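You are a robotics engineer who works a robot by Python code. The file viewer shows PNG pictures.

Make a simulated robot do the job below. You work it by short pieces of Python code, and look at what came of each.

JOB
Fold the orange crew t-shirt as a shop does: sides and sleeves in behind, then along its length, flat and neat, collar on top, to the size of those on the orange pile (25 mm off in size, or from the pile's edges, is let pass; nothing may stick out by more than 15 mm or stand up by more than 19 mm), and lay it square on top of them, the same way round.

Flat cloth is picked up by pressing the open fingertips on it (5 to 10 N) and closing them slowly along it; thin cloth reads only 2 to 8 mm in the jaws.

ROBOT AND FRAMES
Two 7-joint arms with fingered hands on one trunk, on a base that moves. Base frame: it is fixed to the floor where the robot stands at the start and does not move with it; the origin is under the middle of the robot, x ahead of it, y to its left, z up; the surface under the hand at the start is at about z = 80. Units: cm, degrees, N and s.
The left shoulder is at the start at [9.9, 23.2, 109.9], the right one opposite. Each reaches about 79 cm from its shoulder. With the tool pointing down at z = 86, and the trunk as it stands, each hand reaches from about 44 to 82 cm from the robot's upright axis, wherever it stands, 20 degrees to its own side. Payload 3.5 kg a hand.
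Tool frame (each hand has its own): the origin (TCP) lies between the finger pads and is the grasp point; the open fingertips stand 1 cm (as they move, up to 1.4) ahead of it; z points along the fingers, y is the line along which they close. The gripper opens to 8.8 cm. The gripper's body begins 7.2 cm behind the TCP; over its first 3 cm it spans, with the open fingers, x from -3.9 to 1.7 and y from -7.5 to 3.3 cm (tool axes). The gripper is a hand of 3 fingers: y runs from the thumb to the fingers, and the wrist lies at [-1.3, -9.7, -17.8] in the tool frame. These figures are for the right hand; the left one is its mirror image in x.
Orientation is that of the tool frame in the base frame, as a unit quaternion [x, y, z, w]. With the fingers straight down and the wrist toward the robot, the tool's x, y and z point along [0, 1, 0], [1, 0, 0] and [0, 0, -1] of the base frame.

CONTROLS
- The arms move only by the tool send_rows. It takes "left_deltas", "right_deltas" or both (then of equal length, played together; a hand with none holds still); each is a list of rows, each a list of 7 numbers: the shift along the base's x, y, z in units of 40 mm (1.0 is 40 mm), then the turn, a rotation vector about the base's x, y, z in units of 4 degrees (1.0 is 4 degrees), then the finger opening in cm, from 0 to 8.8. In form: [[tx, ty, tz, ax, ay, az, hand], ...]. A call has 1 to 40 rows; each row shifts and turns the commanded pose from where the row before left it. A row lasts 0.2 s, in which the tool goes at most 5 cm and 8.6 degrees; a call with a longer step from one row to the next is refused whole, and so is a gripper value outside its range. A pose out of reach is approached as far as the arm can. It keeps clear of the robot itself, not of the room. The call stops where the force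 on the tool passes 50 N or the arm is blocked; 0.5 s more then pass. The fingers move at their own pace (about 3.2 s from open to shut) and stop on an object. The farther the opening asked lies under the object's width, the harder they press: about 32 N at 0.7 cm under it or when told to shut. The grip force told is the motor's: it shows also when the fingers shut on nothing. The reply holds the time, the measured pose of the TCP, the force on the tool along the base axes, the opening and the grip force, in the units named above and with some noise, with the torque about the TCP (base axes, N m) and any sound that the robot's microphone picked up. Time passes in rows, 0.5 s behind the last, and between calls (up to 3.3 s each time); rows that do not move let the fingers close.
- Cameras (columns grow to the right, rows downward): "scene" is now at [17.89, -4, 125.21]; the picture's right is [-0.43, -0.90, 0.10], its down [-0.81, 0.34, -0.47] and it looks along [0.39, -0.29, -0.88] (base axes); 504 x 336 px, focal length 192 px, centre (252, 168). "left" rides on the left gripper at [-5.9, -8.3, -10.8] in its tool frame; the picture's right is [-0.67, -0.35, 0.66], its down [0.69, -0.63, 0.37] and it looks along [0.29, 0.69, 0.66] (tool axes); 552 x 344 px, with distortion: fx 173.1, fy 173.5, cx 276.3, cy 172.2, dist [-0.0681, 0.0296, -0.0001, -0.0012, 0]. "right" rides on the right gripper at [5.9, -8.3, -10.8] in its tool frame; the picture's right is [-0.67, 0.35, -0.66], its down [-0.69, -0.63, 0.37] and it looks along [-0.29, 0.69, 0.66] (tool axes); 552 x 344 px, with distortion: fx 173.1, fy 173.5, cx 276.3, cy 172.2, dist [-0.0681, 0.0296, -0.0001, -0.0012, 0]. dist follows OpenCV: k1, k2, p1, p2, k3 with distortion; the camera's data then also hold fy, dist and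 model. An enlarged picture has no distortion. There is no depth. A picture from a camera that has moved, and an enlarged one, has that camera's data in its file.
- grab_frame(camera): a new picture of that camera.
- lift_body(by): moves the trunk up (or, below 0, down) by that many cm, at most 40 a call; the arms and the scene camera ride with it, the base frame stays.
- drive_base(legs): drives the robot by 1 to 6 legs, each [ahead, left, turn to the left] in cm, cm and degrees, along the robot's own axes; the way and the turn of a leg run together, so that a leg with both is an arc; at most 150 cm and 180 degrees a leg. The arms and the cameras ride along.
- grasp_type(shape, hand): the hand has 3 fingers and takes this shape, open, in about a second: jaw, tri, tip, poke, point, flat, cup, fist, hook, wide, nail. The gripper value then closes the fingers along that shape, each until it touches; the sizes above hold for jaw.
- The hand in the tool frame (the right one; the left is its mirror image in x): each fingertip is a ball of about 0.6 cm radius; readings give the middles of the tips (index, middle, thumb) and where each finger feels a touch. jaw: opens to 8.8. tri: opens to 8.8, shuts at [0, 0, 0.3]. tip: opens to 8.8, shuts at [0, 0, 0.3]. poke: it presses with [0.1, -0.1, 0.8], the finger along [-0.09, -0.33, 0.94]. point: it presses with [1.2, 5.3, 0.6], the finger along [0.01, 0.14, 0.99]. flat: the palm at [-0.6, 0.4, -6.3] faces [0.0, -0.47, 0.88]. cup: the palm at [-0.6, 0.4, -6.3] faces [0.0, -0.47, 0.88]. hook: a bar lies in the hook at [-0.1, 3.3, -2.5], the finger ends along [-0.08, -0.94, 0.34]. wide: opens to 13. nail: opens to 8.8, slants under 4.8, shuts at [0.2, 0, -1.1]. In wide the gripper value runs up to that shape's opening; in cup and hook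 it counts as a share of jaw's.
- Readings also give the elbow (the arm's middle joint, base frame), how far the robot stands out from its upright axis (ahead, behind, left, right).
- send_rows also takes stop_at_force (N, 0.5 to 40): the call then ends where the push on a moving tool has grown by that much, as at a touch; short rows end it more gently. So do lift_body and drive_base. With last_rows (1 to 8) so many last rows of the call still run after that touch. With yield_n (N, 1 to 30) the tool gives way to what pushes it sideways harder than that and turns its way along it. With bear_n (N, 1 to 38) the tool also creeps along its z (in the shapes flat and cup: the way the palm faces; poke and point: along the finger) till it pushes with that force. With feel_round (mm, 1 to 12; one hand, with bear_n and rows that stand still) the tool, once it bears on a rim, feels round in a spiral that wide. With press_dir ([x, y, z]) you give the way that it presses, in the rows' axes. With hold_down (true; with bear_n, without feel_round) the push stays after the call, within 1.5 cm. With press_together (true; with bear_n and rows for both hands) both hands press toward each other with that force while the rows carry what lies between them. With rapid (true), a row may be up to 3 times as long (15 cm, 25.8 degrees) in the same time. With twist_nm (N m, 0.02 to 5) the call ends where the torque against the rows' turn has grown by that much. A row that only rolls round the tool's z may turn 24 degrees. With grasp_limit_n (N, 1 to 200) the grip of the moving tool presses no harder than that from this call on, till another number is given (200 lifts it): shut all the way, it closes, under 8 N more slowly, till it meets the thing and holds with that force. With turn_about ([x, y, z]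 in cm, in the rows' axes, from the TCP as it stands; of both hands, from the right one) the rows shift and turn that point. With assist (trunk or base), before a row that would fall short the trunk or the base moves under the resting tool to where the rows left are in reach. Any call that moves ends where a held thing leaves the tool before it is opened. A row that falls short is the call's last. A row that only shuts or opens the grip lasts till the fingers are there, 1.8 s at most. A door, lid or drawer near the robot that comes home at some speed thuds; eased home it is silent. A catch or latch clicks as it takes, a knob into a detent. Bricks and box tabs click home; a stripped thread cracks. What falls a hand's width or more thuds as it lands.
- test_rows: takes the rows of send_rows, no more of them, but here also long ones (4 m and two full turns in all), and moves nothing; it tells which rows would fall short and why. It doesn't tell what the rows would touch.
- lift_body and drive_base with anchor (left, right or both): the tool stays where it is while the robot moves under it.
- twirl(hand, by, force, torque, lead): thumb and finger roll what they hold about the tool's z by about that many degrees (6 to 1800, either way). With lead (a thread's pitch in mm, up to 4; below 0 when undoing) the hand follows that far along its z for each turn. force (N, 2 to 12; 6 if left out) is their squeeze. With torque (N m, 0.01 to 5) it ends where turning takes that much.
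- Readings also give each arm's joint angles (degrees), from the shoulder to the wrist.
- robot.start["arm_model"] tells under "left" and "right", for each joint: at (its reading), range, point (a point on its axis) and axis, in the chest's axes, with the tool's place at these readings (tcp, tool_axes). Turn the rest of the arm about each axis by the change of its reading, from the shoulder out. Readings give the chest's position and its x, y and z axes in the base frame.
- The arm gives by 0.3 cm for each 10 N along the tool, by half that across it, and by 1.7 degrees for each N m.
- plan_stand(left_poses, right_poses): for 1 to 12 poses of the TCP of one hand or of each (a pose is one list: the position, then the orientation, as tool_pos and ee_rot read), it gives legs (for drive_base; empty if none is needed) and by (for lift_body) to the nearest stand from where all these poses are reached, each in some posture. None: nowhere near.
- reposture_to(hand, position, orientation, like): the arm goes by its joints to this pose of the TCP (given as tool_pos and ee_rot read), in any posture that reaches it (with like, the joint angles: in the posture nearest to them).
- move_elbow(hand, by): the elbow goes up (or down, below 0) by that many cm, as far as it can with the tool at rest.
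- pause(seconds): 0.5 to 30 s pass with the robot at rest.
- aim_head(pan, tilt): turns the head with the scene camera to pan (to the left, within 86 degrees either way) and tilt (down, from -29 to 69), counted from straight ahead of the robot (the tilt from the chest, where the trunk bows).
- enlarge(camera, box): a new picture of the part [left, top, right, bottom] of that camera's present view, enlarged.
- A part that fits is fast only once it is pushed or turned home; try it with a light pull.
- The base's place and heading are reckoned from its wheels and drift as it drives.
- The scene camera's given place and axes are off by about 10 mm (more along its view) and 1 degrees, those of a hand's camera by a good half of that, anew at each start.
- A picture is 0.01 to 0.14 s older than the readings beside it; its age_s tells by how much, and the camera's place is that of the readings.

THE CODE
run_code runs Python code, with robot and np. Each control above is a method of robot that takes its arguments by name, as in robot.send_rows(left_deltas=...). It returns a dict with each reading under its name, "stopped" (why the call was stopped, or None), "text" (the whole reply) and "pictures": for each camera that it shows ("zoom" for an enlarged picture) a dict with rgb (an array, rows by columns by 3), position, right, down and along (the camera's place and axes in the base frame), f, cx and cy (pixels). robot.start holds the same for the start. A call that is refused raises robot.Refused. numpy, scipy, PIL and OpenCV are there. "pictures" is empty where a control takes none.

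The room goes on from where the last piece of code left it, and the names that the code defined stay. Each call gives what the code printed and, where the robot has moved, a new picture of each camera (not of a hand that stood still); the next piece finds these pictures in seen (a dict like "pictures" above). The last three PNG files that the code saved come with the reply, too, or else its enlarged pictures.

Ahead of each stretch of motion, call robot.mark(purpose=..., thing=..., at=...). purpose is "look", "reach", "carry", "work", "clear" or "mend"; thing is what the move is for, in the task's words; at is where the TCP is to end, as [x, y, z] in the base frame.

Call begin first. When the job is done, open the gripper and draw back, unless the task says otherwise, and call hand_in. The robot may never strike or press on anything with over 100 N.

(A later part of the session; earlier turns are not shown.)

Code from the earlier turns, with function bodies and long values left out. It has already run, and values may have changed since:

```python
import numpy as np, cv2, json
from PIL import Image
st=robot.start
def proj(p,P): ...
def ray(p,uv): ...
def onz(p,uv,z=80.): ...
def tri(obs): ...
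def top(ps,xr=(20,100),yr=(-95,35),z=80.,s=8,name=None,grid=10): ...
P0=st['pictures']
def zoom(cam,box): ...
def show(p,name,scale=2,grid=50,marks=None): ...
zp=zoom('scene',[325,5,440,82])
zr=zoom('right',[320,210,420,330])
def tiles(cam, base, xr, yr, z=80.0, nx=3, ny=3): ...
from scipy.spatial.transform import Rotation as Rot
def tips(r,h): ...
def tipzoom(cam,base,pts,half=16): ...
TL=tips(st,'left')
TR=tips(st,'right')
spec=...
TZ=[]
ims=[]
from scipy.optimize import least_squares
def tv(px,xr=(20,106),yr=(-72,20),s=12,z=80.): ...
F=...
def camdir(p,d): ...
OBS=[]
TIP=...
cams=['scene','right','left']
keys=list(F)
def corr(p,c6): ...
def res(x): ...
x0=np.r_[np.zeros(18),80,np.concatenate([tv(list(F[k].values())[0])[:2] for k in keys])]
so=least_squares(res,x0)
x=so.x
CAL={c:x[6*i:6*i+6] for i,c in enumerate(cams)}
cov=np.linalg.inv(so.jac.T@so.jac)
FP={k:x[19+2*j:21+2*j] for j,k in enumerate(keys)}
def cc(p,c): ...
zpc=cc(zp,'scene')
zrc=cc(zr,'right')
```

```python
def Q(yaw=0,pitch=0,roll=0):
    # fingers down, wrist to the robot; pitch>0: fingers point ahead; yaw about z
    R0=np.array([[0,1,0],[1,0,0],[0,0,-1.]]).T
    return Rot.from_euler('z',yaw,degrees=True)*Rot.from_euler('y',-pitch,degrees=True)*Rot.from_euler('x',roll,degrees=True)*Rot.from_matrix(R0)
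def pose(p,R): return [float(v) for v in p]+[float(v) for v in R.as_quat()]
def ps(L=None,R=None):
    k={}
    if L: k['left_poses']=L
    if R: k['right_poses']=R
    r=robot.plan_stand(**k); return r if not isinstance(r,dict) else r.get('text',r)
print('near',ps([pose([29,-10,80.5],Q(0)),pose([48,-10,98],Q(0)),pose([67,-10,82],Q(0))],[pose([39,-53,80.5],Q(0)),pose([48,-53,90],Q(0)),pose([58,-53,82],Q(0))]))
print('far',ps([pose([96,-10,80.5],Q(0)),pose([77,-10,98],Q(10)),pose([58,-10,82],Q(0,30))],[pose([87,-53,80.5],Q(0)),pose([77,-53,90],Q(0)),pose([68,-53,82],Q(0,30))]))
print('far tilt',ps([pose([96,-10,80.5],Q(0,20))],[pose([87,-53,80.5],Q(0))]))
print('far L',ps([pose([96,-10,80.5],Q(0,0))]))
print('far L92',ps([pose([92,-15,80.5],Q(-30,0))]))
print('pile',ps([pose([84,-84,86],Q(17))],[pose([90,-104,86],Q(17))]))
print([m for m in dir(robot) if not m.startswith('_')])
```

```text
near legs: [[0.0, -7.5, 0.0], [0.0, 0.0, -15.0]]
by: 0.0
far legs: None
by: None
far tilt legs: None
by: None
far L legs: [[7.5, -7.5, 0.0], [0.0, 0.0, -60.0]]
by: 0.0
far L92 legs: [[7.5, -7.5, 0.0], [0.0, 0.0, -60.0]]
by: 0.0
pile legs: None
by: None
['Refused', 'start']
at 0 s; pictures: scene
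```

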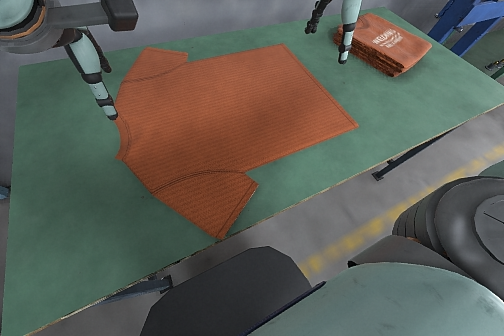

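```python
AM=st['arm_model']
def chest(r): return np.array(r['chest position']),np.array(r['chest axes']).T
def fk(h,q,full=False):
    m=AM[h];R=np.eye(3);t=np.zeros(3);pts=[]
    for i in range(7):
        a=np.array(m['axis'][i]);a=a/np.linalg.norm(a);p=np.array(m['point'][i]);pts.append(R@p+t)
        Ri=Rot.from_rotvec(a*np.radians(q[i]-m['at'][i])).as_matrix()
        t=t+R@(p-Ri@p);R=R@Ri
    P=R@np.array(m['tcp'])+t;Rt=R@np.array(m['tool_axes']).T
    return (P,Rt,np.array(pts)) if full else (P,Rt)
cp,cR=chest(st)
for h in ('left','right'):
    P,Rt,pts=fk(h,AM[h]['at'],True);print(h,(cp+cR@P).round(1),(cp+pts@cR.T).round(1))
def rows_to(r,h,p,R,op=4,n=1):
    d=(np.array(p)-np.array(r[h+'_tool_pos']))/4/n
    rv=np.degrees((R*Rot.from_quat(r[h+'_ee_rot']).inv()).as_rotvec())/4/n
    return [[*map(float,d),*map(float,rv),op]]*n
for h,p,R in [('left',[96,-10,80.5],Q()),('left',[86,10,80.5],Q()),('left',[92,10,80.5],Q()),('left',[100,10,80.5],Q(0,45)),('right',[87,-53,80.5],Q()),('right',[87,-23,80.5],Q()),('left',[29,-10,80.5],Q())]:
    t=robot.test_rows(**{h+'_deltas':rows_to(st,h,p,R,n=10)});print(h,p,t['text'] if isinstance(t,dict) else t,'\n')
```

```text
left [ 46.2   4.1 105.4] [[  7.6  17.3 107.5]
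 [  9.9  23.2 109.9]
 [ 17.3  27.2 113.2]
 [ 35.6  34.  121.6]
 [ 37.7  24.7 122.9]
 [ 36.5   5.3 123.2]
 [ 39.8   5.3 118.8]]
right [ 43.8 -32.4 107.3] [[  7.6 -17.3 107.5]
 [  9.9 -23.4 109.1]
 [  9.9 -32.  111.8]
 [ 12.5 -51.8 119.3]
 [ 20.5 -47.3 122.1]
 [ 34.1 -33.7 125.1]
 [ 37.4 -33.7 120.7]]
left [96, -10, 80.5] left hand would fall short: row 6, 7, 8, 9, 10 (row 6: the arm is stretched; short by 3.7 cm and 0.0 degrees; no clear posture reaches the last pose from here; it does with the base 30.0 cm ahead and 0.0 to the left and the trunk moved by -15.0; with assist the robot looks for a place from which the rows are in reach)
left fingertips at the last pose, as now bent (base frame): [[100.7, -10.3, 80.4], [100.8, -8.9, 80.3], [90.8, -9.9, 80.5]] 

left [86, 10, 80.5] left hand would fall short: row 8, 9, 10 (row 8: the arm is stretched; short by 1.2 cm and 0.0 degrees; no clear posture reaches the last pose from here; it does with the base 10.0 cm ahead and 0.0 to the left and the trunk moved by -15.0; with assist the robot looks for a place from which the rows are in reach)
left fingertips at the last pose, as now bent (base frame): [[90.7, 9.7, 80.4], [90.8, 11.1, 80.3], [80.8, 10.1, 80.5]] 

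left [92, 10, 80.5] left hand would fall short: row 7, 8, 9, 10 (row 7: the arm is stretched; short by 1.4 cm and 0.0 degrees; no clear posture reaches the last pose from here; it does with the base 20.0 cm ahead and 0.0 to the left; with assist the robot looks for a place from which the rows are in reach)
left fingertips at the last pose, as now bent (base frame): [[96.7, 9.7, 80.4], [96.8, 11.1, 80.3], [86.8, 10.1, 80.5]] 

left [100, 10, 80.5] left hand would fall short: row 8, 9, 10 (row 8: the arm is stretched; short by 5.9 cm and 4.0 degrees; no clear posture reaches the last pose from here; it does with the base 10.0 cm ahead and 0.0 to the left and the trunk moved by -15.0; with assist the robot looks for a place from which the rows are in reach)
left fingertips at the last pose, as now bent (base frame): [[103.4, 9.7, 83.9], [103.6, 11.1, 83.9], [96.4, 10.1, 77.0]] 

right [87, -53, 80.5] right hand would fall short: row 7, 8, 9, 10 (row 7: the arm is stretched; short by 0.9 cm and 0.0 degrees; no clear posture reaches the last pose from here; it does with the base 20.0 cm ahead and 0.0 to the left and the trunk moved by -15.0; with assist the robot looks for a place from which the rows are in reach)
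right fingertips at the last pose, as now bent (base frame): [[91.8, -52.4, 80.5], [91.9, -53.8, 80.4], [81.9, -52.9, 80.6]] 

right [87, -23, 80.5] right hand would fall short: row 9, 10 (row 9: the arm is stretched; short by 5.2 cm and 0.0 degrees; no clear posture reaches the last pose from here; it does with the base 10.0 cm ahead and 0.0 to the left and the trunk moved by -15.0; with assist the robot looks for a place from which the rows are in reach)
right fingertips at the last pose, as now bent (base frame): [[91.8, -22.4, 80.5], [91.9, -23.8, 80.4], [81.9, -22.9, 80.6]] 

left [29, -10, 80.5] left hand would fall short: row 8, 9, 10 (row 8: the arm would meet the robot's body; short by 0.4 cm and 0.0 degrees; the last pose is in reach with the trunk moved by 5.0 cm; with assist the robot looks for a place from which the rows are in reach)
left fingertips at the last pose, as now bent (base frame): [[33.7, -10.3, 80.4], [33.8, -8.9, 80.3], [23.8, -9.9, 80.5]]
at 0 s; pictures: scene
```

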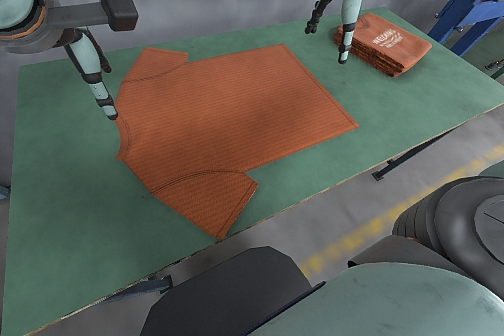

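```python
for X in (80,84,88,90,92,96,100):
    print(X,ps([pose([X,20,80.5],Q())],[pose([X,-20,80.5],Q())]).replace('\n',' '),'| pitch40',ps([pose([X,20,80.5],Q(0,40))],[pose([X,-20,80.5],Q(0,40))]).replace('\n',' '))
a=zoom('scene',[100,130,504,336]);show(a,'a.png',grid=0)
a=zoom('left',[0,100,330,344]);show(a,'b.png',grid=0)
```

```text
80 legs: [[15.0, 0.0, 0.0]] by: 0.0 | pitch40 legs: [] by: -10.0
84 legs: [[15.0, 0.0, 0.0]] by: 0.0 | pitch40 legs: [[7.5, 0.0, 0.0]] by: -10.0
88 legs: [[15.0, 0.0, 0.0]] by: 0.0 | pitch40 legs: [[7.5, 0.0, 0.0]] by: -10.0
90 legs: None by: None | pitch40 legs: [[7.5, 0.0, 0.0]] by: -10.0
92 legs: None by: None | pitch40 legs: [[7.5, 0.0, 0.0]] by: -10.0
96 legs: None by: None | pitch40 legs: [[7.5, 0.0, 0.0]] by: -10.0
100 legs: None by: None | pitch40 legs: None by: None
at 0 s; pictures: scene, a.png, b.png
```

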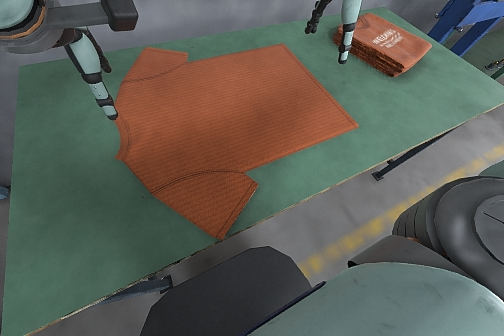

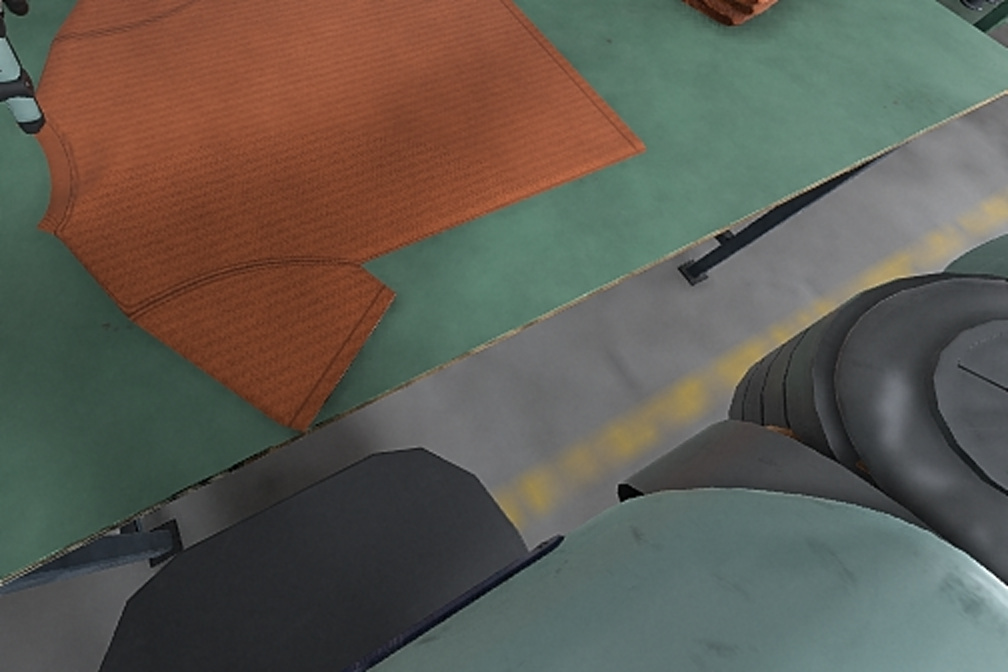

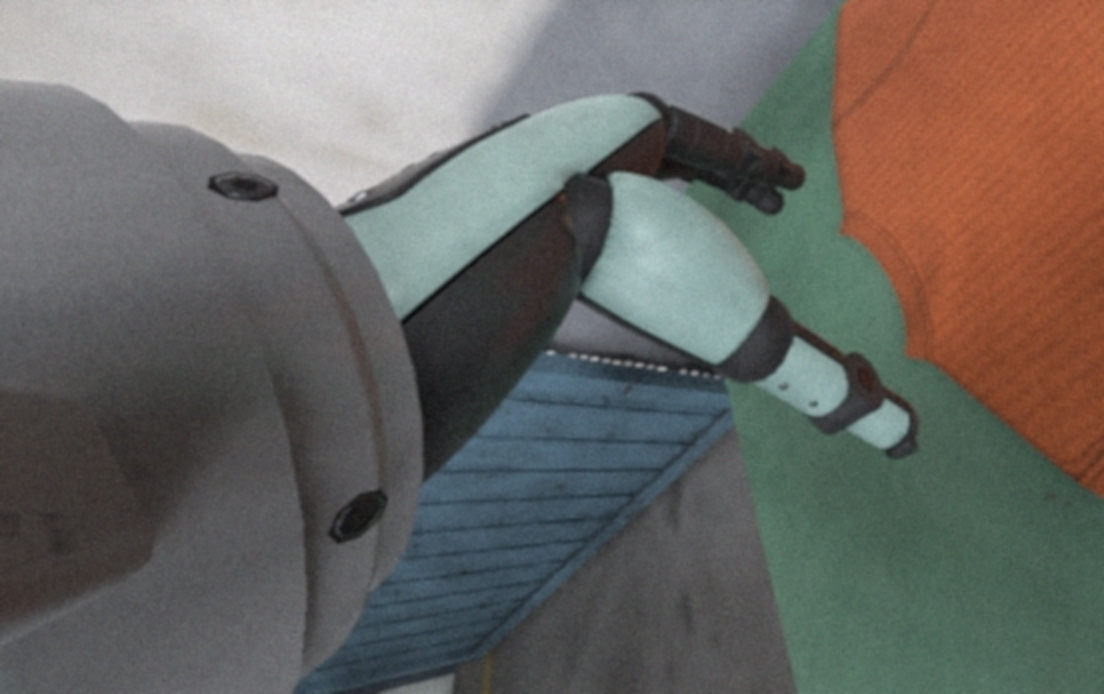

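```python
import re
def Qt(yaw=0,tilt=0,pitch=0):
    # yaw of the closing line; tilt about the closing line (>0: fingertips toward its left); pitch about tool x
    return Q(yaw,pitch,tilt)
def ik(h,P,R,q0,cpR=None,w=0.02):
    c,M=cpR if cpR is not None else (cp,cR)
    Pl=M.T@(np.array(P)-c);Rl=M.T@R.as_matrix();lo,hi=np.array(AM[h]['range']).T
    def f(q):
        p,r=fk(h,q);return np.r_[p-Pl,Rot.from_matrix(r@Rl.T).as_rotvec()*30,(q-q0)*w*0.05]
    s=least_squares(f,np.clip(q0,lo+1,hi-1),bounds=(lo,hi));return s.x,np.linalg.norm(s.fun[:6])
def ok(h,p,R,r=None,n=12):
    t=robot.test_rows(**{h+'_deltas':rows_to(r or st,h,p,R,n=n)})['text'];return ('fall short' not in t),t.split('\n')[0]
for nm,R in [('down',Q()),('yaw-31',Q(-31)),('yaw-31 t30',Qt(-31,30)),('yaw-31 t45',Qt(-31,45)),('yaw-60 t45',Qt(-60,45)),('p15',Q(0,15))]:
    lo,hi=65,92
    for _ in range(6):
        m=(lo+hi)/2
        if ok('left',[m,21,80.5],R)[0]: lo=m
        else: hi=m
    print(nm,lo,R.as_matrix()[:,2].round(2),ik('left',[lo,21,80.5],R,np.array(AM['left']['at']))[0].round(0))
for x in (28,32,36,40):
  for yaw in (0,-30,-60,30):
    print(x,yaw,ok('left',[x,21,80.5],Q(yaw))[1][:150])
```

```text
down 77.65625 [ 0.  0. -1.] [ 91.  23. -78.  13. 100. -49.  24.]
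yaw-31 75.546875 [ 0.  0. -1.] [ 88.  26. -62.  12. 117. -58. -23.]
yaw-31 t30 80.1875 [ 0.26  0.43 -0.87] [ 91.  19. -86.  11.  94. -37. -11.]
yaw-31 t45 81.03125 [ 0.36  0.61 -0.71] [ 91.  15. -99.  12.  73. -33.   8.]
yaw-60 t45 81.875 [ 0.61  0.35 -0.71] [ 84.  24. -62.  17. 101. -26. -73.]
p15 81.453125 [ 0.26  0.   -0.97] [ 89.  21. -85.  11.  94. -28.  24.]
28 0 left hand would fall short: row 5, 6, 7, 8, 9, 10, 11, 12 (row 5: joint 4 at its end (1 is at the shoulder); short by 1.9 cm and 0.0 degrees; the last
28 -30 left hand would fall short: row 5, 6, 7, 8, 9, 10, 11, 12 (row 5: joint 4 at its end (1 is at the shoulder); short by 1.9 cm and 2.0 degrees; the last
28 -60 left hand would fall short: row 5, 6, 7, 8, 9, 10, 11, 12 (row 5: joint 4 at its end (1 is at the shoulder); short by 1.7 cm and 3.0 degrees; the last
28 30 left hand would fall short: row 5, 6, 7, 8, 9, 10, 11, 12 (row 5: joint 4 at its end (1 is at the shoulder); short by 0.8 cm and 1.0 degrees; the last
32 0 left hand would fall short: row 6, 7, 8, 9, 10, 11, 12 (row 6: joint 4 at its end (1 is at the shoulder); short by 2.6 cm and 0.0 degrees; the last po
32 -30 left hand would fall short: row 6, 7, 8, 9, 10, 11, 12 (row 6: joint 4 at its end (1 is at the shoulder); short by 2.6 cm and 2.0 degrees; the last po
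32 -60 left hand would fall short: row 6, 7, 8, 9, 10, 11, 12 (row 6: joint 4 at its end (1 is at the shoulder); short by 1.6 cm and 3.0 degrees; another pos
32 30 left hand would fall short: row 6, 7, 8, 9, 10, 11, 12 (row 6: joint 4, 7 at its end (1 is at the shoulder); short by 0.9 cm and 1.0 degrees; the last
36 0 left hand would fall short: row 7, 8, 9, 10, 11, 12 (row 7: joint 4 at its end (1 is at the shoulder); short by 2.3 cm and 0.0 degrees; the last pose 
36 -30 left hand would fall short: row 7, 8, 9, 10, 11, 12 (row 7: joint 4, 6 at its end (1 is at the shoulder); short by 1.0 cm and 1.0 degrees; another pos
36 -60 every row is in reach
36 30 left hand would fall short: row 8, 9, 10, 11, 12 (row 8: joint 3, 4, 7 at its end (1 is at the shoulder); short by 1.0 cm and 1.0 degrees; the last po
40 0 every row is in reach
40 -30 every row is in reach
40 -60 every row is in reach
40 30 every row is in reach
at 0 s; pictures: scene
```

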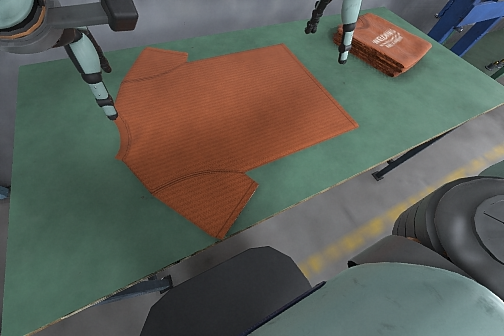

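```python
print(ps([pose([10,20,84],Q())],[pose([10,-20,84],Q())]))
print(ps([pose([15,-9,88],Q()),pose([30,-9,81],Q()),pose([50,-9,82],Q())],[pose([25,-52,88],Q()),pose([41,-52,81],Q())]))
from scipy.interpolate import CubicSpline, PchipInterpolator
from scipy.spatial.transform import Slerp
def cur(r,h): return np.array(r[h+'_tool_pos'],float),Rot.from_quat(r[h+'_ee_rot'])
def path(r,h,wps,op0=None):
    # wps: (row number, pos, Rot, opening); smooth curve through them
    p0,R0=cur(r,h);t=[0]+[w[0] for w in wps]
    Pp=np.array([p0]+[w[1] for w in wps],float);Rs=Rot.concatenate([R0]+[w[2] for w in wps])
    ops=[wps[0][3] if op0 is None else op0]+[w[3] for w in wps]
    T=np.arange(t[-1]+1)
    if len(t)>2:
        tt=[-1e3]+t+[1e3];P=PchipInterpolator(tt,np.vstack([Pp[0],Pp,Pp[-1]]))(T)
    else:
        s=T/t[-1];s=s*s*(3-2*s);P=Pp[0]+s[:,None]*(Pp[1]-Pp[0])
    RR=Slerp(t,Rs)(T);O=np.interp(T,t,ops);rows=[]
    for i in range(1,len(T)):
        d=(P[i]-P[i-1])/4;rv=np.degrees((RR[i]*RR[i-1].inv()).as_rotvec())/4
        rows.append([*map(float,d),*map(float,rv),float(np.clip(O[i],0,8.8))])
    m=np.array(rows);assert np.linalg.norm(m[:,:3],axis=1).max()<=1.24 and np.linalg.norm(m[:,3:6],axis=1).max()<=2.14,(np.linalg.norm(m[:,:3],axis=1).max()*4,np.linalg.norm(m[:,3:6],axis=1).max()*4)
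    return rows
def test(L=None,R=None):
    k={}
    if L: k['left_deltas']=L
    if R: k['right_deltas']=R
    print(robot.test_rows(**k)['text'])
B=np.array([-25,-31,0])
L=path(st,'left',[(10,np.array([30.5,-9.5,80.5])-B,Q(10),4),(17,np.array([16.5,-9.5,89])-B,Q(0),0),(24,np.array([33,-9.5,97])-B,Q(0),0),(32,np.array([51,-9.5,82])-B,Q(0),0)])
R=path(st,'right',[(10,np.array([41,-52,80.5])-B,Q(0),4),(17,np.array([26,-52,85])-B,Q(0),0),(24,np.array([33,-52,88])-B,Q(0),0),(32,np.array([41,-52,82])-B,Q(0),0)])
test(L,R)
```

```text
legs: [[15.0, 0.0, 0.0]]
by: 0.0
legs: [[-15.0, -7.5, 0.0]]
by: 0.0
Traceback (most recent call last):
  File "code12", line 30, in <module>
    R=path(st,'right',[(10,np.array([41,-52,80.5])-B,Q(0),4),(17,np.array([26,-52,85])-B,Q(0),0),(24,np.array([33,-52,88])-B,Q(0),0),(32,np.array([41,-52,82])-B,Q(0),0)])
  File "code12", line 21, in path
    m=np.array(rows);assert np.linalg.norm(m[:,:3],axis=1).max()<=1.24 and np.linalg.norm(m[:,3:6],axis=1).max()<=2.14,(np.linalg.norm(m[:,:3],axis=1).max()*4,np.linalg.norm(m[:,3:6],axis=1).max()*4)
                            ^^^^^^^^^^^^^^^^^^^^^^^^^^^^^^^^^^^^^^^^^^^^^^^^^^^^^^^^^^^^^^^^^^^^^^^^^^^^^^^^^^^^^^^^^^
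AssertionError: (np.float64(5.36340483320064), np.float64(0.0380113212906092))
at 0 s; pictures: scene
```

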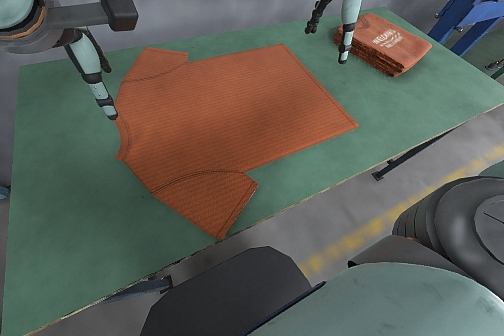

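```python
L=path(st,'left',[(14,np.array([30.5,-9.5,80.5])-B,Q(10),4),(21,np.array([16.5,-9.5,89])-B,Q(0),0),(28,np.array([33,-9.5,97])-B,Q(0),0),(36,np.array([51,-9.5,82])-B,Q(0),0)])
R=path(st,'right',[(14,np.array([41,-52,80.5])-B,Q(0),4),(21,np.array([26,-52,85])-B,Q(0),0),(28,np.array([33,-52,88])-B,Q(0),0),(36,np.array([41,-52,82])-B,Q(0),0)])
test(L,R)
for x in (0,-10):
    print(ps([pose([x,-25,100],Q()),pose([x,-10,100],Q()),pose([x+15,-30,100],Q())],[pose([x,-35,100],Q()),pose([x,-50,100],Q()),pose([x+15,-30,100],Q())]))
```

```text
left hand would fall short: row 21 (row 21: joint 4, 6 at its end (1 is at the shoulder); short by 0.9 cm and 1.0 degrees; another posture of the arm reaches the last pose; with assist the robot looks for a place from which the rows are in reach)
left fingertips at the last pose, as now bent (base frame): [[80.8, 21.1, 81.9], [80.9, 22.5, 81.8], [70.9, 21.6, 82.0]]
right fingertips at the last pose, as now bent (base frame): [[70.8, -20.4, 82.0], [70.9, -21.8, 81.9], [60.9, -20.9, 82.1]]
legs: [[-37.5, -22.5, 0.0]]
by: 0.0
legs: [[-37.5, 0.0, 0.0], [0.0, 0.0, -30.0]]
by: 0.0
at 0 s; pictures: scene
```

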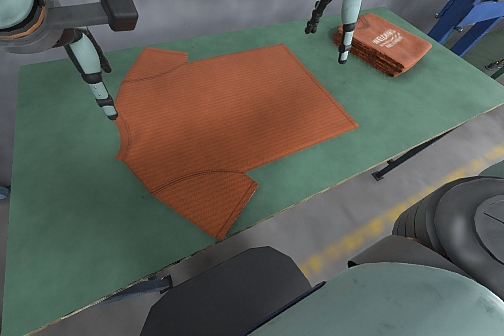

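```python
def brief(r,keys=('t','stopped','left_tool_pos','left_force','left_opening','left_gripper_force','right_tool_pos','right_force','right_opening','right_gripper_force','robot x, y, heading')):
    print(' | '.join(f"{k}: {r.get(k)}" for k in keys))
robot.mark(purpose='reach',thing='near sleeve and hem corner of the orange t-shirt',at=[30.5,-9.5,80.5])
r=robot.drive_base(legs=[[-25,-31,0]]);brief(r)
r=robot.aim_head(pan=3,tilt=42);print(r['text'])
```

```text
t: 3.1 | stopped: None | left_tool_pos: [21.94, -27.23, 105.13] | left_force: [0.0, 0.9, -1.6] | left_opening: 8.77 | left_gripper_force: 0.1 | right_tool_pos: [19.58, -63.7, 106.97] | right_force: [-0.9, -1.7, -1.1] | right_opening: 8.77 | right_gripper_force: 0.1 | robot x, y, heading: [-24.75, -31.21, -0.1]
t: 4.4
left_tool_pos: [21.92, -27.23, 105.15]
left_ee_rot: [0.707, 0.707, 0.001, -0.002]
left_force: [-0.1, 0.0, -1.9]
left_moment: [0.03, -0.28, -0.08]
left_opening: 8.77
left_gripper_force: 0.0
left_shape: jaw
left_fingertips: [[-0.46, 4.9, 0.23], [0.9, 5.01, 0.29], [0.02, -5.01, 0.05]]
left_joint angles: [118.0, 52.9, -70.6, 119.2, 115.5, -113.4, 129.4]
left_elbow: [10.9, 2.8, 121.6]
right_tool_pos: [19.57, -63.7, 106.99]
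right_ee_rot: [0.707, 0.707, 0.0, -0.004]
right_force: [-1.3, -2.1, 0.4]
right_moment: [0.25, -0.05, -0.05]
right_opening: 8.77
right_gripper_force: 0.2
right_shape: jaw
right_fingertips: [[0.48, 4.99, 0.17], [-0.9, 5.02, 0.34], [0.06, -4.99, 0.08]]
right_joint angles: [93.5, 110.9, -54.6, 128.4, 119.1, -86.2, 72.3]
right_elbow: [-12.0, -83.0, 119.3]
trunk travel left (down, up): [-16.4, 29.0]
robot x, y, heading: [-24.74, -31.21, -0.1]
stands out: [53.0, 23.0, 40.0, 59.0]
chest position: [-20.63, -31.37, 108.3]
chest axes: [[0.9747, 0.0018, -0.2235], [-0.0016, 1.0, 0.001], [0.2235, -0.0006, 0.9747]]
head pan, tilt: [2.9, 42.1]
at 4 s; pictures: scene, right, left
```

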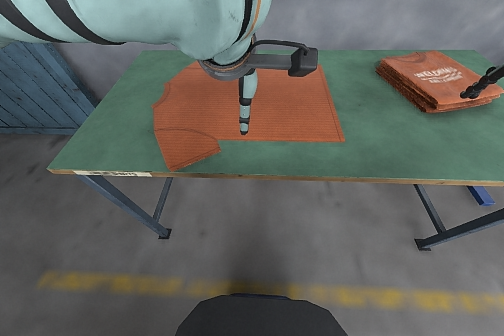

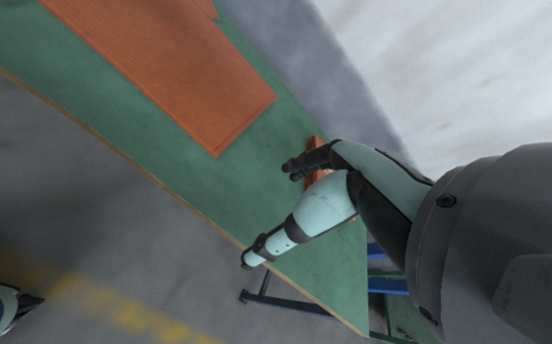

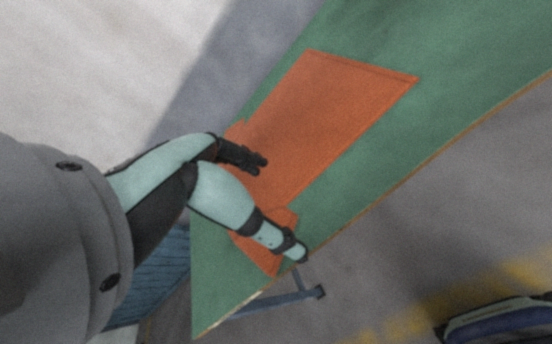

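```python
P1=dict(seen)
T1={c:tiles(c,P1[c],(22,104),(-70,18),nx=3,ny=2) for c in ('scene','right','left')}
for c in T1: top([cc(p,c) for p in T1[c]],xr=(20,106),yr=(-72,20),s=12,z=79.9,name=f'h_{c}.png',grid=5)
zp1=zoom('scene',[370,35,504,125])
```

```text
at 4 s; pictures: h_scene.png, h_right.png, h_left.png
```

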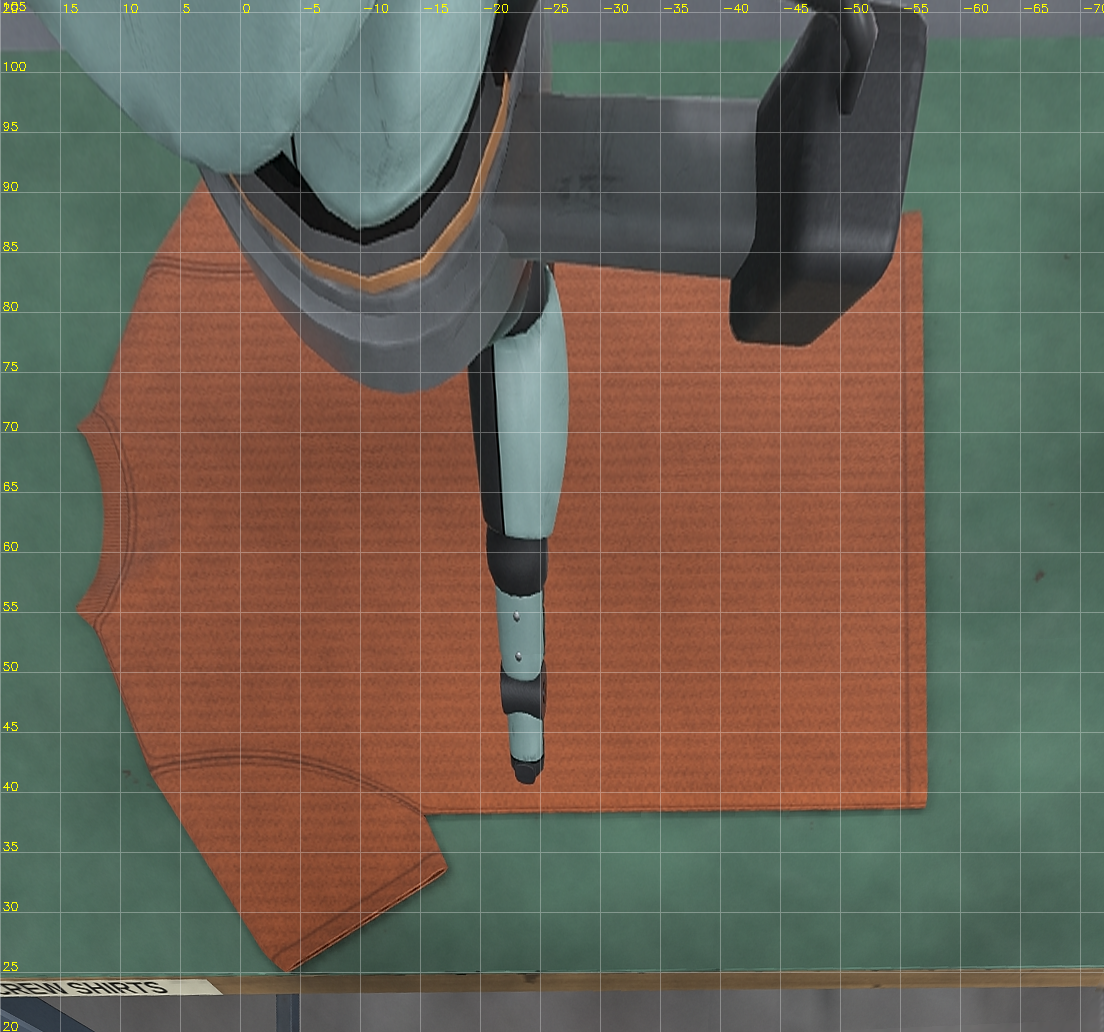

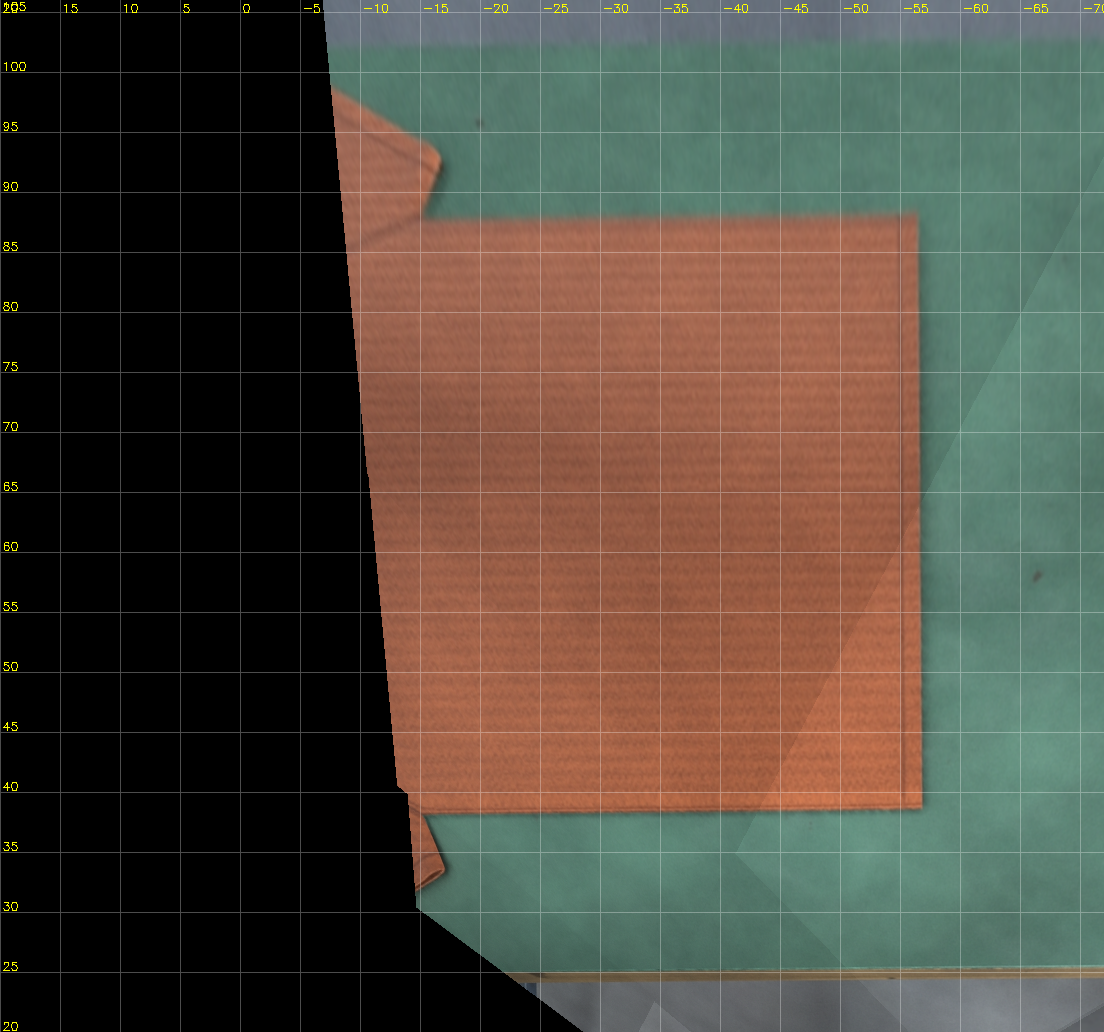

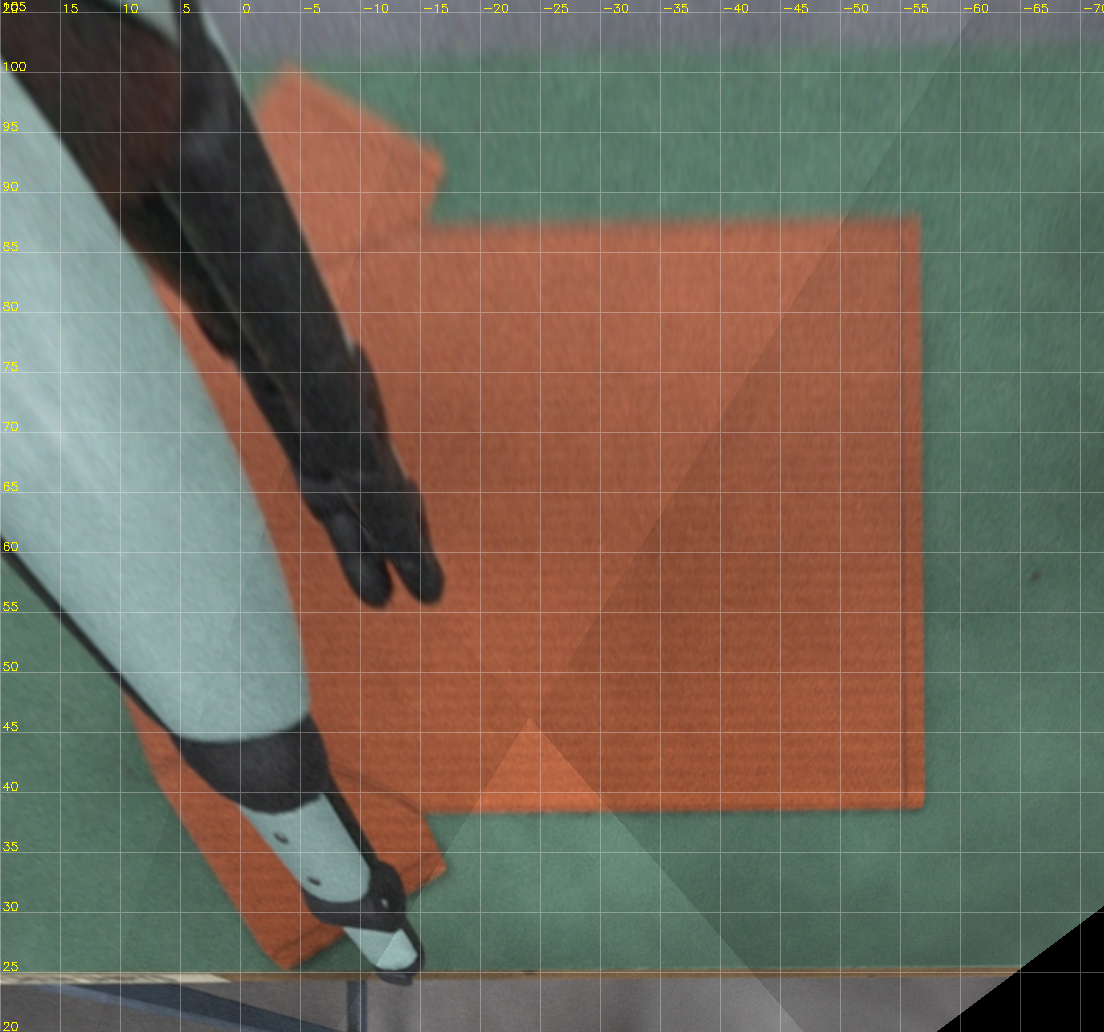

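```python
show(zp1,'a.png')
top([cc(P1['scene'],'scene'),cc(zp1,'scene')],xr=(45,100),yr=(-125,-70),z=84.7,s=14,name='b.png',grid=5)
```

```text
at 4 s; pictures: a.png, b.png
```

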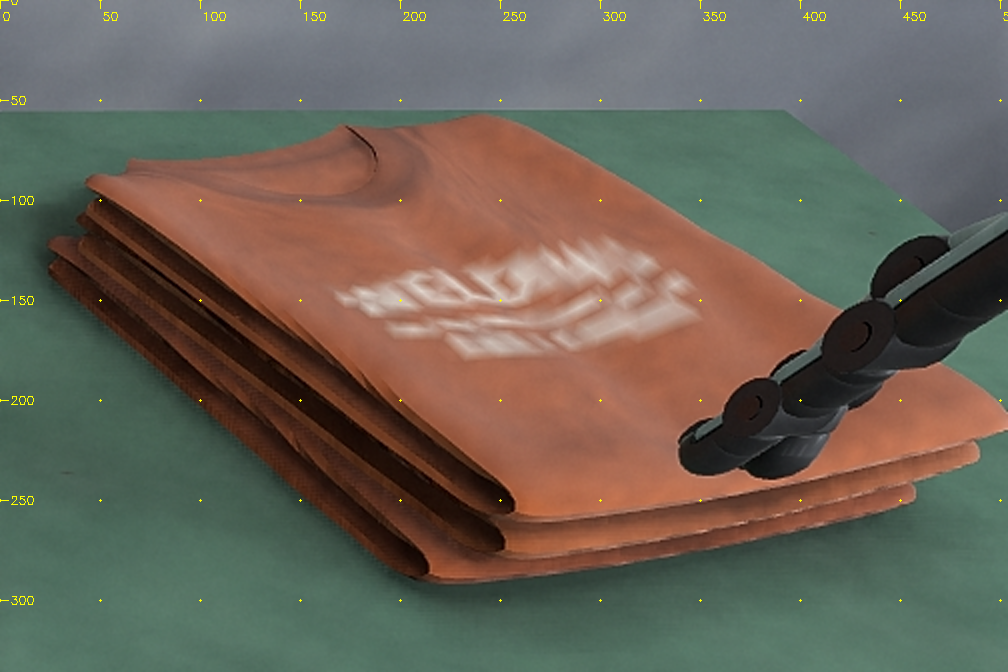

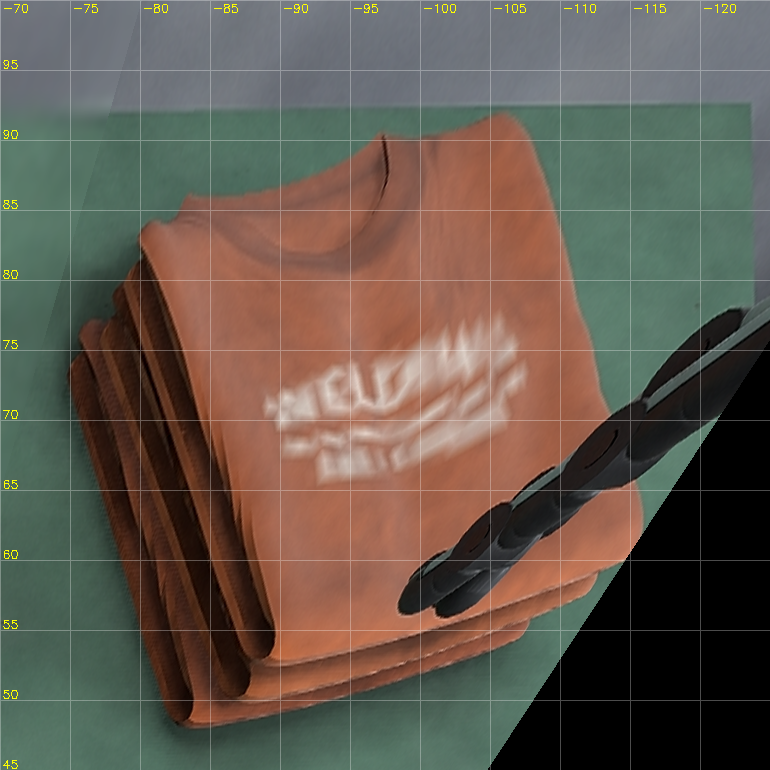

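```python
L=path(r,'left',[(9,[30.2,-10.5,89],Q(15),5),(14,[31.1,-8.5,82.4],Q(20),4.5)],op0=8.8)
R=path(r,'right',[(9,[39.5,-53,89],Q(0),5),(14,[41.4,-52,82.4],Q(0),4.5)],op0=8.8)
t=robot.test_rows(left_deltas=L,right_deltas=R)['text'];print(t)
if 'fall short' not in t:
    r=robot.send_rows(left_deltas=L,right_deltas=R);print(r['text'])
```

```text
every row is in reach
left fingertips at the last pose, as now bent (base frame): [[35.8, -7.2, 82.3], [35.4, -5.9, 82.2], [26.3, -10.1, 82.4]]
right fingertips at the last pose, as now bent (base frame): [[46.2, -51.4, 82.4], [46.3, -52.8, 82.3], [36.3, -51.9, 82.4]]
t: 8.4
left_tool_pos: [31.01, -8.42, 82.51]
left_ee_rot: [0.574, 0.819, 0.0, 0.001]
left_force: [0.6, 0.7, -1.3]
left_moment: [-0.05, -0.22, -0.16]
left_opening: 4.5
left_gripper_force: 0.0
left_shape: jaw
left_fingertips: [[-0.51, 2.77, 0.25], [0.94, 2.79, 0.28], [0.04, -2.96, 0.22]]
left_joint angles: [79.8, 66.9, -76.0, 113.7, 71.7, -91.7, 121.2]
left_elbow: [6.7, 13.5, 107.2]
right_tool_pos: [41.24, -51.92, 82.58]
right_ee_rot: [0.707, 0.707, -0.001, 0.004]
right_force: [-1.0, -1.9, 0.3]
right_moment: [0.17, -0.19, 0.23]
right_opening: 4.53
right_gripper_force: 0.0
right_shape: jaw
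right_fingertips: [[0.49, 2.73, 0.35], [-0.93, 2.83, 0.23], [0.02, -2.9, 0.32]]
right_joint angles: [78.5, 55.9, -67.6, 86.9, 70.8, -70.6, 76.9]
right_elbow: [9.7, -72.0, 104.4]
left joints allow a turn about the tool's z of: [180.0, -40.0]
right joints allow a turn about the tool's z of: [100.0, -90.0]
trunk travel left (down, up): [-16.4, 29.0]
robot x, y, heading: [-24.74, -31.21, -0.1]
stands out: [72.0, 23.0, 52.0, 47.0]
chest position: [-20.55, -31.25, 108.37]
chest axes: [[0.9747, 0.0016, -0.2235], [-0.0016, 1.0, -0.0001], [0.2235, 0.0004, 0.9747]]
head pan, tilt: [2.9, 42.0]
at 8 s; pictures: scene, right, left
```

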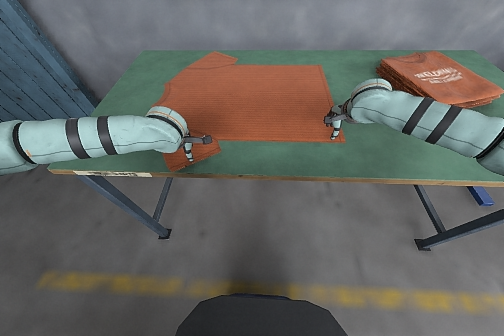

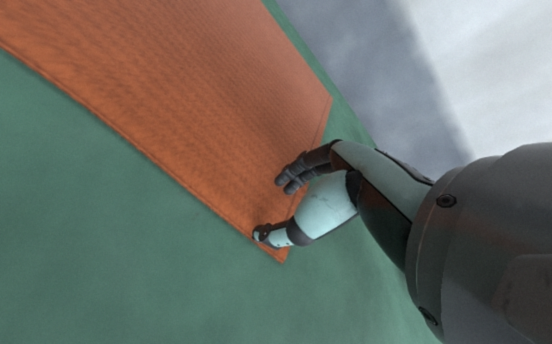

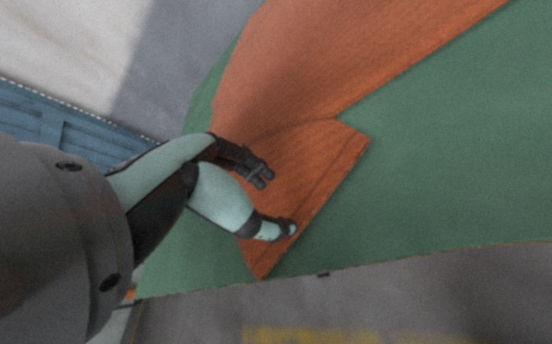

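```python
def handtop(r,h,z=79.9,half=9,s=30,pic=None):
    p=pic or robot.grab_frame(camera=h)['pictures'][h];c=np.array(r[h+'_tool_pos'])
    xr=(c[0]-half,c[0]+half);yr=(c[1]-half,c[1]+half)
    T=tiles(h,p,xr,yr,z=z,nx=1,ny=1)
    top([cc(q,h) for q in T],xr=xr,yr=yr,z=z,s=s,name='tmp.png',grid=2)
    im=np.array(Image.open('tmp.png'))
    for q in tips(r,h): cv2.circle(im,(int((yr[1]-q[1])*s),int((xr[1]-q[0])*s)),int(.6*s),(0,255,255),1)
    return im
Image.fromarray(np.hstack([handtop(r,'left'),handtop(r,'right')])).save('a.png')
import os;os.remove('tmp.png')
```

```text
at 8 s; pictures: a.png
```

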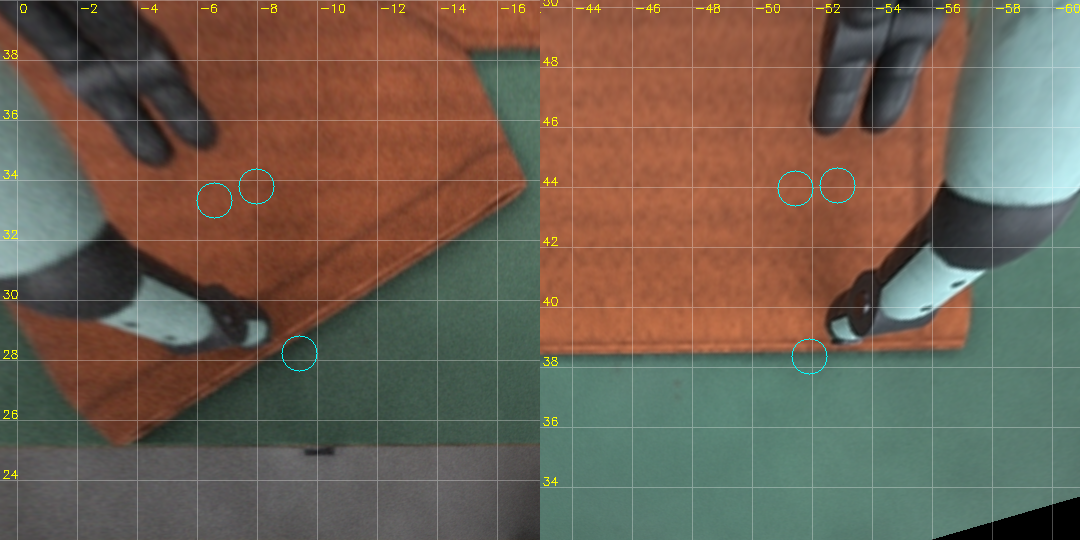

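```python
robot.mark(purpose='reach',thing='near sleeve and hem corner of the orange t-shirt',at=[31.3,-8.4,81.0])
def press_rows(op,d=(0,0,0),n=3,still=6):
    return [[d[0]/4/n,d[1]/4/n,d[2]/4/n,0,0,0,op]]*n+[[0,0,0,0,0,0,op]]*still
def close_rows(op,d=(0,0,0),step=.38,tail=3):
    n=int(np.ceil(op/step));O=np.linspace(op,0,n+1)[1:]
    return [[d[0]/4/n,d[1]/4/n,d[2]/4/n,0,0,0,float(o)] for o in O]+[[0,0,0,0,0,0,0]]*tail
r=robot.send_rows(left_deltas=press_rows(4.5,(.3,.1,-.6)),right_deltas=press_rows(4.5,(.2,0,-.6)),bear_n=7);print(r['text'])
if r['left_force'][2]>3.5 and r['right_force'][2]>3.5:
    r=robot.send_rows(left_deltas=close_rows(4.5),right_deltas=close_rows(4.5),bear_n=7);print(r['text'])
```

```text
t: 10.7
left_tool_pos: [31.28, -8.35, 81.11]
left_ee_rot: [0.574, 0.819, 0.002, 0.001]
left_force: [-0.1, -0.7, 6.6]
left_mean force: [0.07, -0.27, 6.62]
left_moment: [0.19, -0.25, -0.03]
left_opening: 4.46
left_gripper_force: 0.1
left_shape: jaw
left_fingertips: [[-0.51, 2.77, 0.25], [0.94, 2.79, 0.28], [0.04, -2.96, 0.22]]
left_joint angles: [78.2, 65.5, -76.4, 111.8, 69.0, -90.1, 120.6]
left_elbow: [6.8, 13.2, 106.3]
right_tool_pos: [41.44, -51.94, 80.95]
right_ee_rot: [0.707, 0.708, 0.001, 0.006]
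right_force: [-1.6, -1.7, 7.3]
right_mean force: [-1.52, -1.51, 3.61]
right_moment: [0.11, -0.54, 0.15]
right_opening: 4.5
right_gripper_force: 0.0
right_shape: jaw
right_fingertips: [[0.49, 2.73, 0.35], [-0.93, 2.83, 0.23], [0.03, -2.89, 0.16]]
right_joint angles: [76.9, 54.4, -67.9, 84.8, 68.2, -68.4, 76.3]
right_elbow: [9.8, -71.6, 103.4]
left joints allow a turn about the tool's z of: [310.0, -40.0]
right joints allow a turn about the tool's z of: [100.0, -90.0]
trunk travel left (down, up): [-16.4, 29.0]
robot x, y, heading: [-24.74, -31.21, -0.1]
stands out: [72.0, 23.0, 51.0, 47.0]
chest position: [-20.78, -31.27, 108.39]
chest axes: [[0.9752, 0.0016, -0.2213], [-0.0017, 1.0, 0.0001], [0.2213, 0.0003, 0.9752]]
head pan, tilt: [2.9, 42.0]
t: 17.2
left_tool_pos: [31.3, -8.37, 81.02]
left_ee_rot: [0.574, 0.819, 0.001, 0.003]
left_force: [2.6, -0.5, 6.4]
left_mean force: [1.97, 0.31, 6.81]
left_moment: [-0.03, -0.11, -0.04]
left_opening: 0.24
left_gripper_force: 31.6
left_shape: jaw
left_fingertips: [[-0.58, 0.56, 0.29], [1.12, 0.64, 0.15], [0.14, -0.27, 0.07]]
left_joint angles: [78.0, 65.5, -76.3, 111.8, 68.7, -89.9, 120.6]
left_elbow: [6.8, 13.2, 106.2]
right_tool_pos: [41.49, -51.89, 80.9]
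right_ee_rot: [0.707, 0.708, 0.002, 0.006]
right_force: [-1.3, 0.0, 7.3]
right_mean force: [-0.76, -0.83, 6.76]
right_moment: [0.0, -0.24, 0.17]
right_opening: 0.66
right_gripper_force: 32.2
right_shape: jaw
right_fingertips: [[0.43, 0.9, 0.13], [-0.92, 0.81, 0.18], [0.08, -0.41, 0.0]]
right_joint angles: [76.9, 54.3, -67.8, 84.6, 68.3, -68.4, 76.2]
right_elbow: [9.8, -71.5, 103.3]
left joints allow a turn about the tool's z of: [310.0, -40.0]
right joints allow a turn about the tool's z of: [100.0, -90.0]
trunk travel left (down, up): [-16.4, 29.0]
robot x, y, heading: [-24.74, -31.21, -0.1]
stands out: [70.0, 23.0, 51.0, 47.0]
chest position: [-20.76, -31.27, 108.38]
chest axes: [[0.9751, 0.0015, -0.2216], [-0.0016, 1.0, 0.0001], [0.2216, 0.0003, 0.9751]]
head pan, tilt: [2.9, 42.0]
at 17 s; pictures: scene, right, left
```

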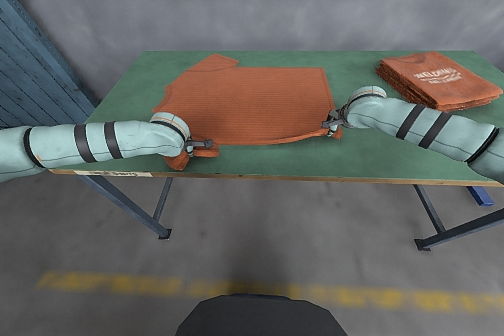

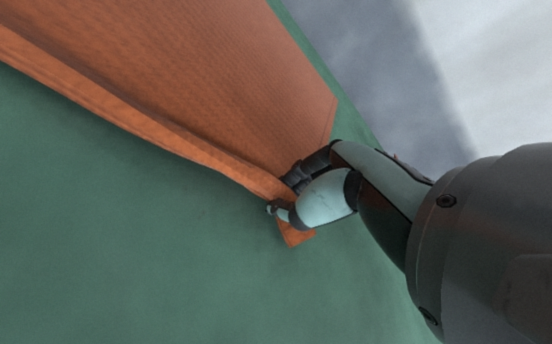

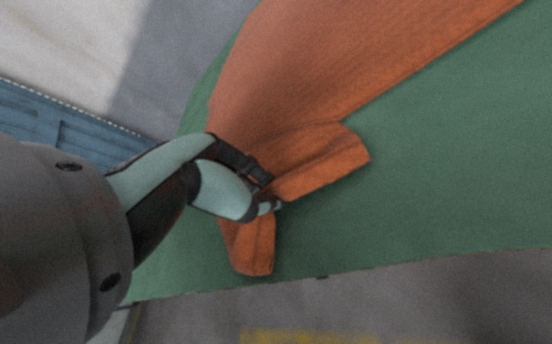

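```python
a=zoom('left',[190,110,390,290]);b=zoom('right',[200,130,360,270]);c=zoom('scene',[140,45,370,185])
show(a,'a.png',grid=0);show(b,'b.png',grid=0);show(c,'c.png',grid=0)
```

```text
at 17 s; pictures: a.png, b.png, c.png
```

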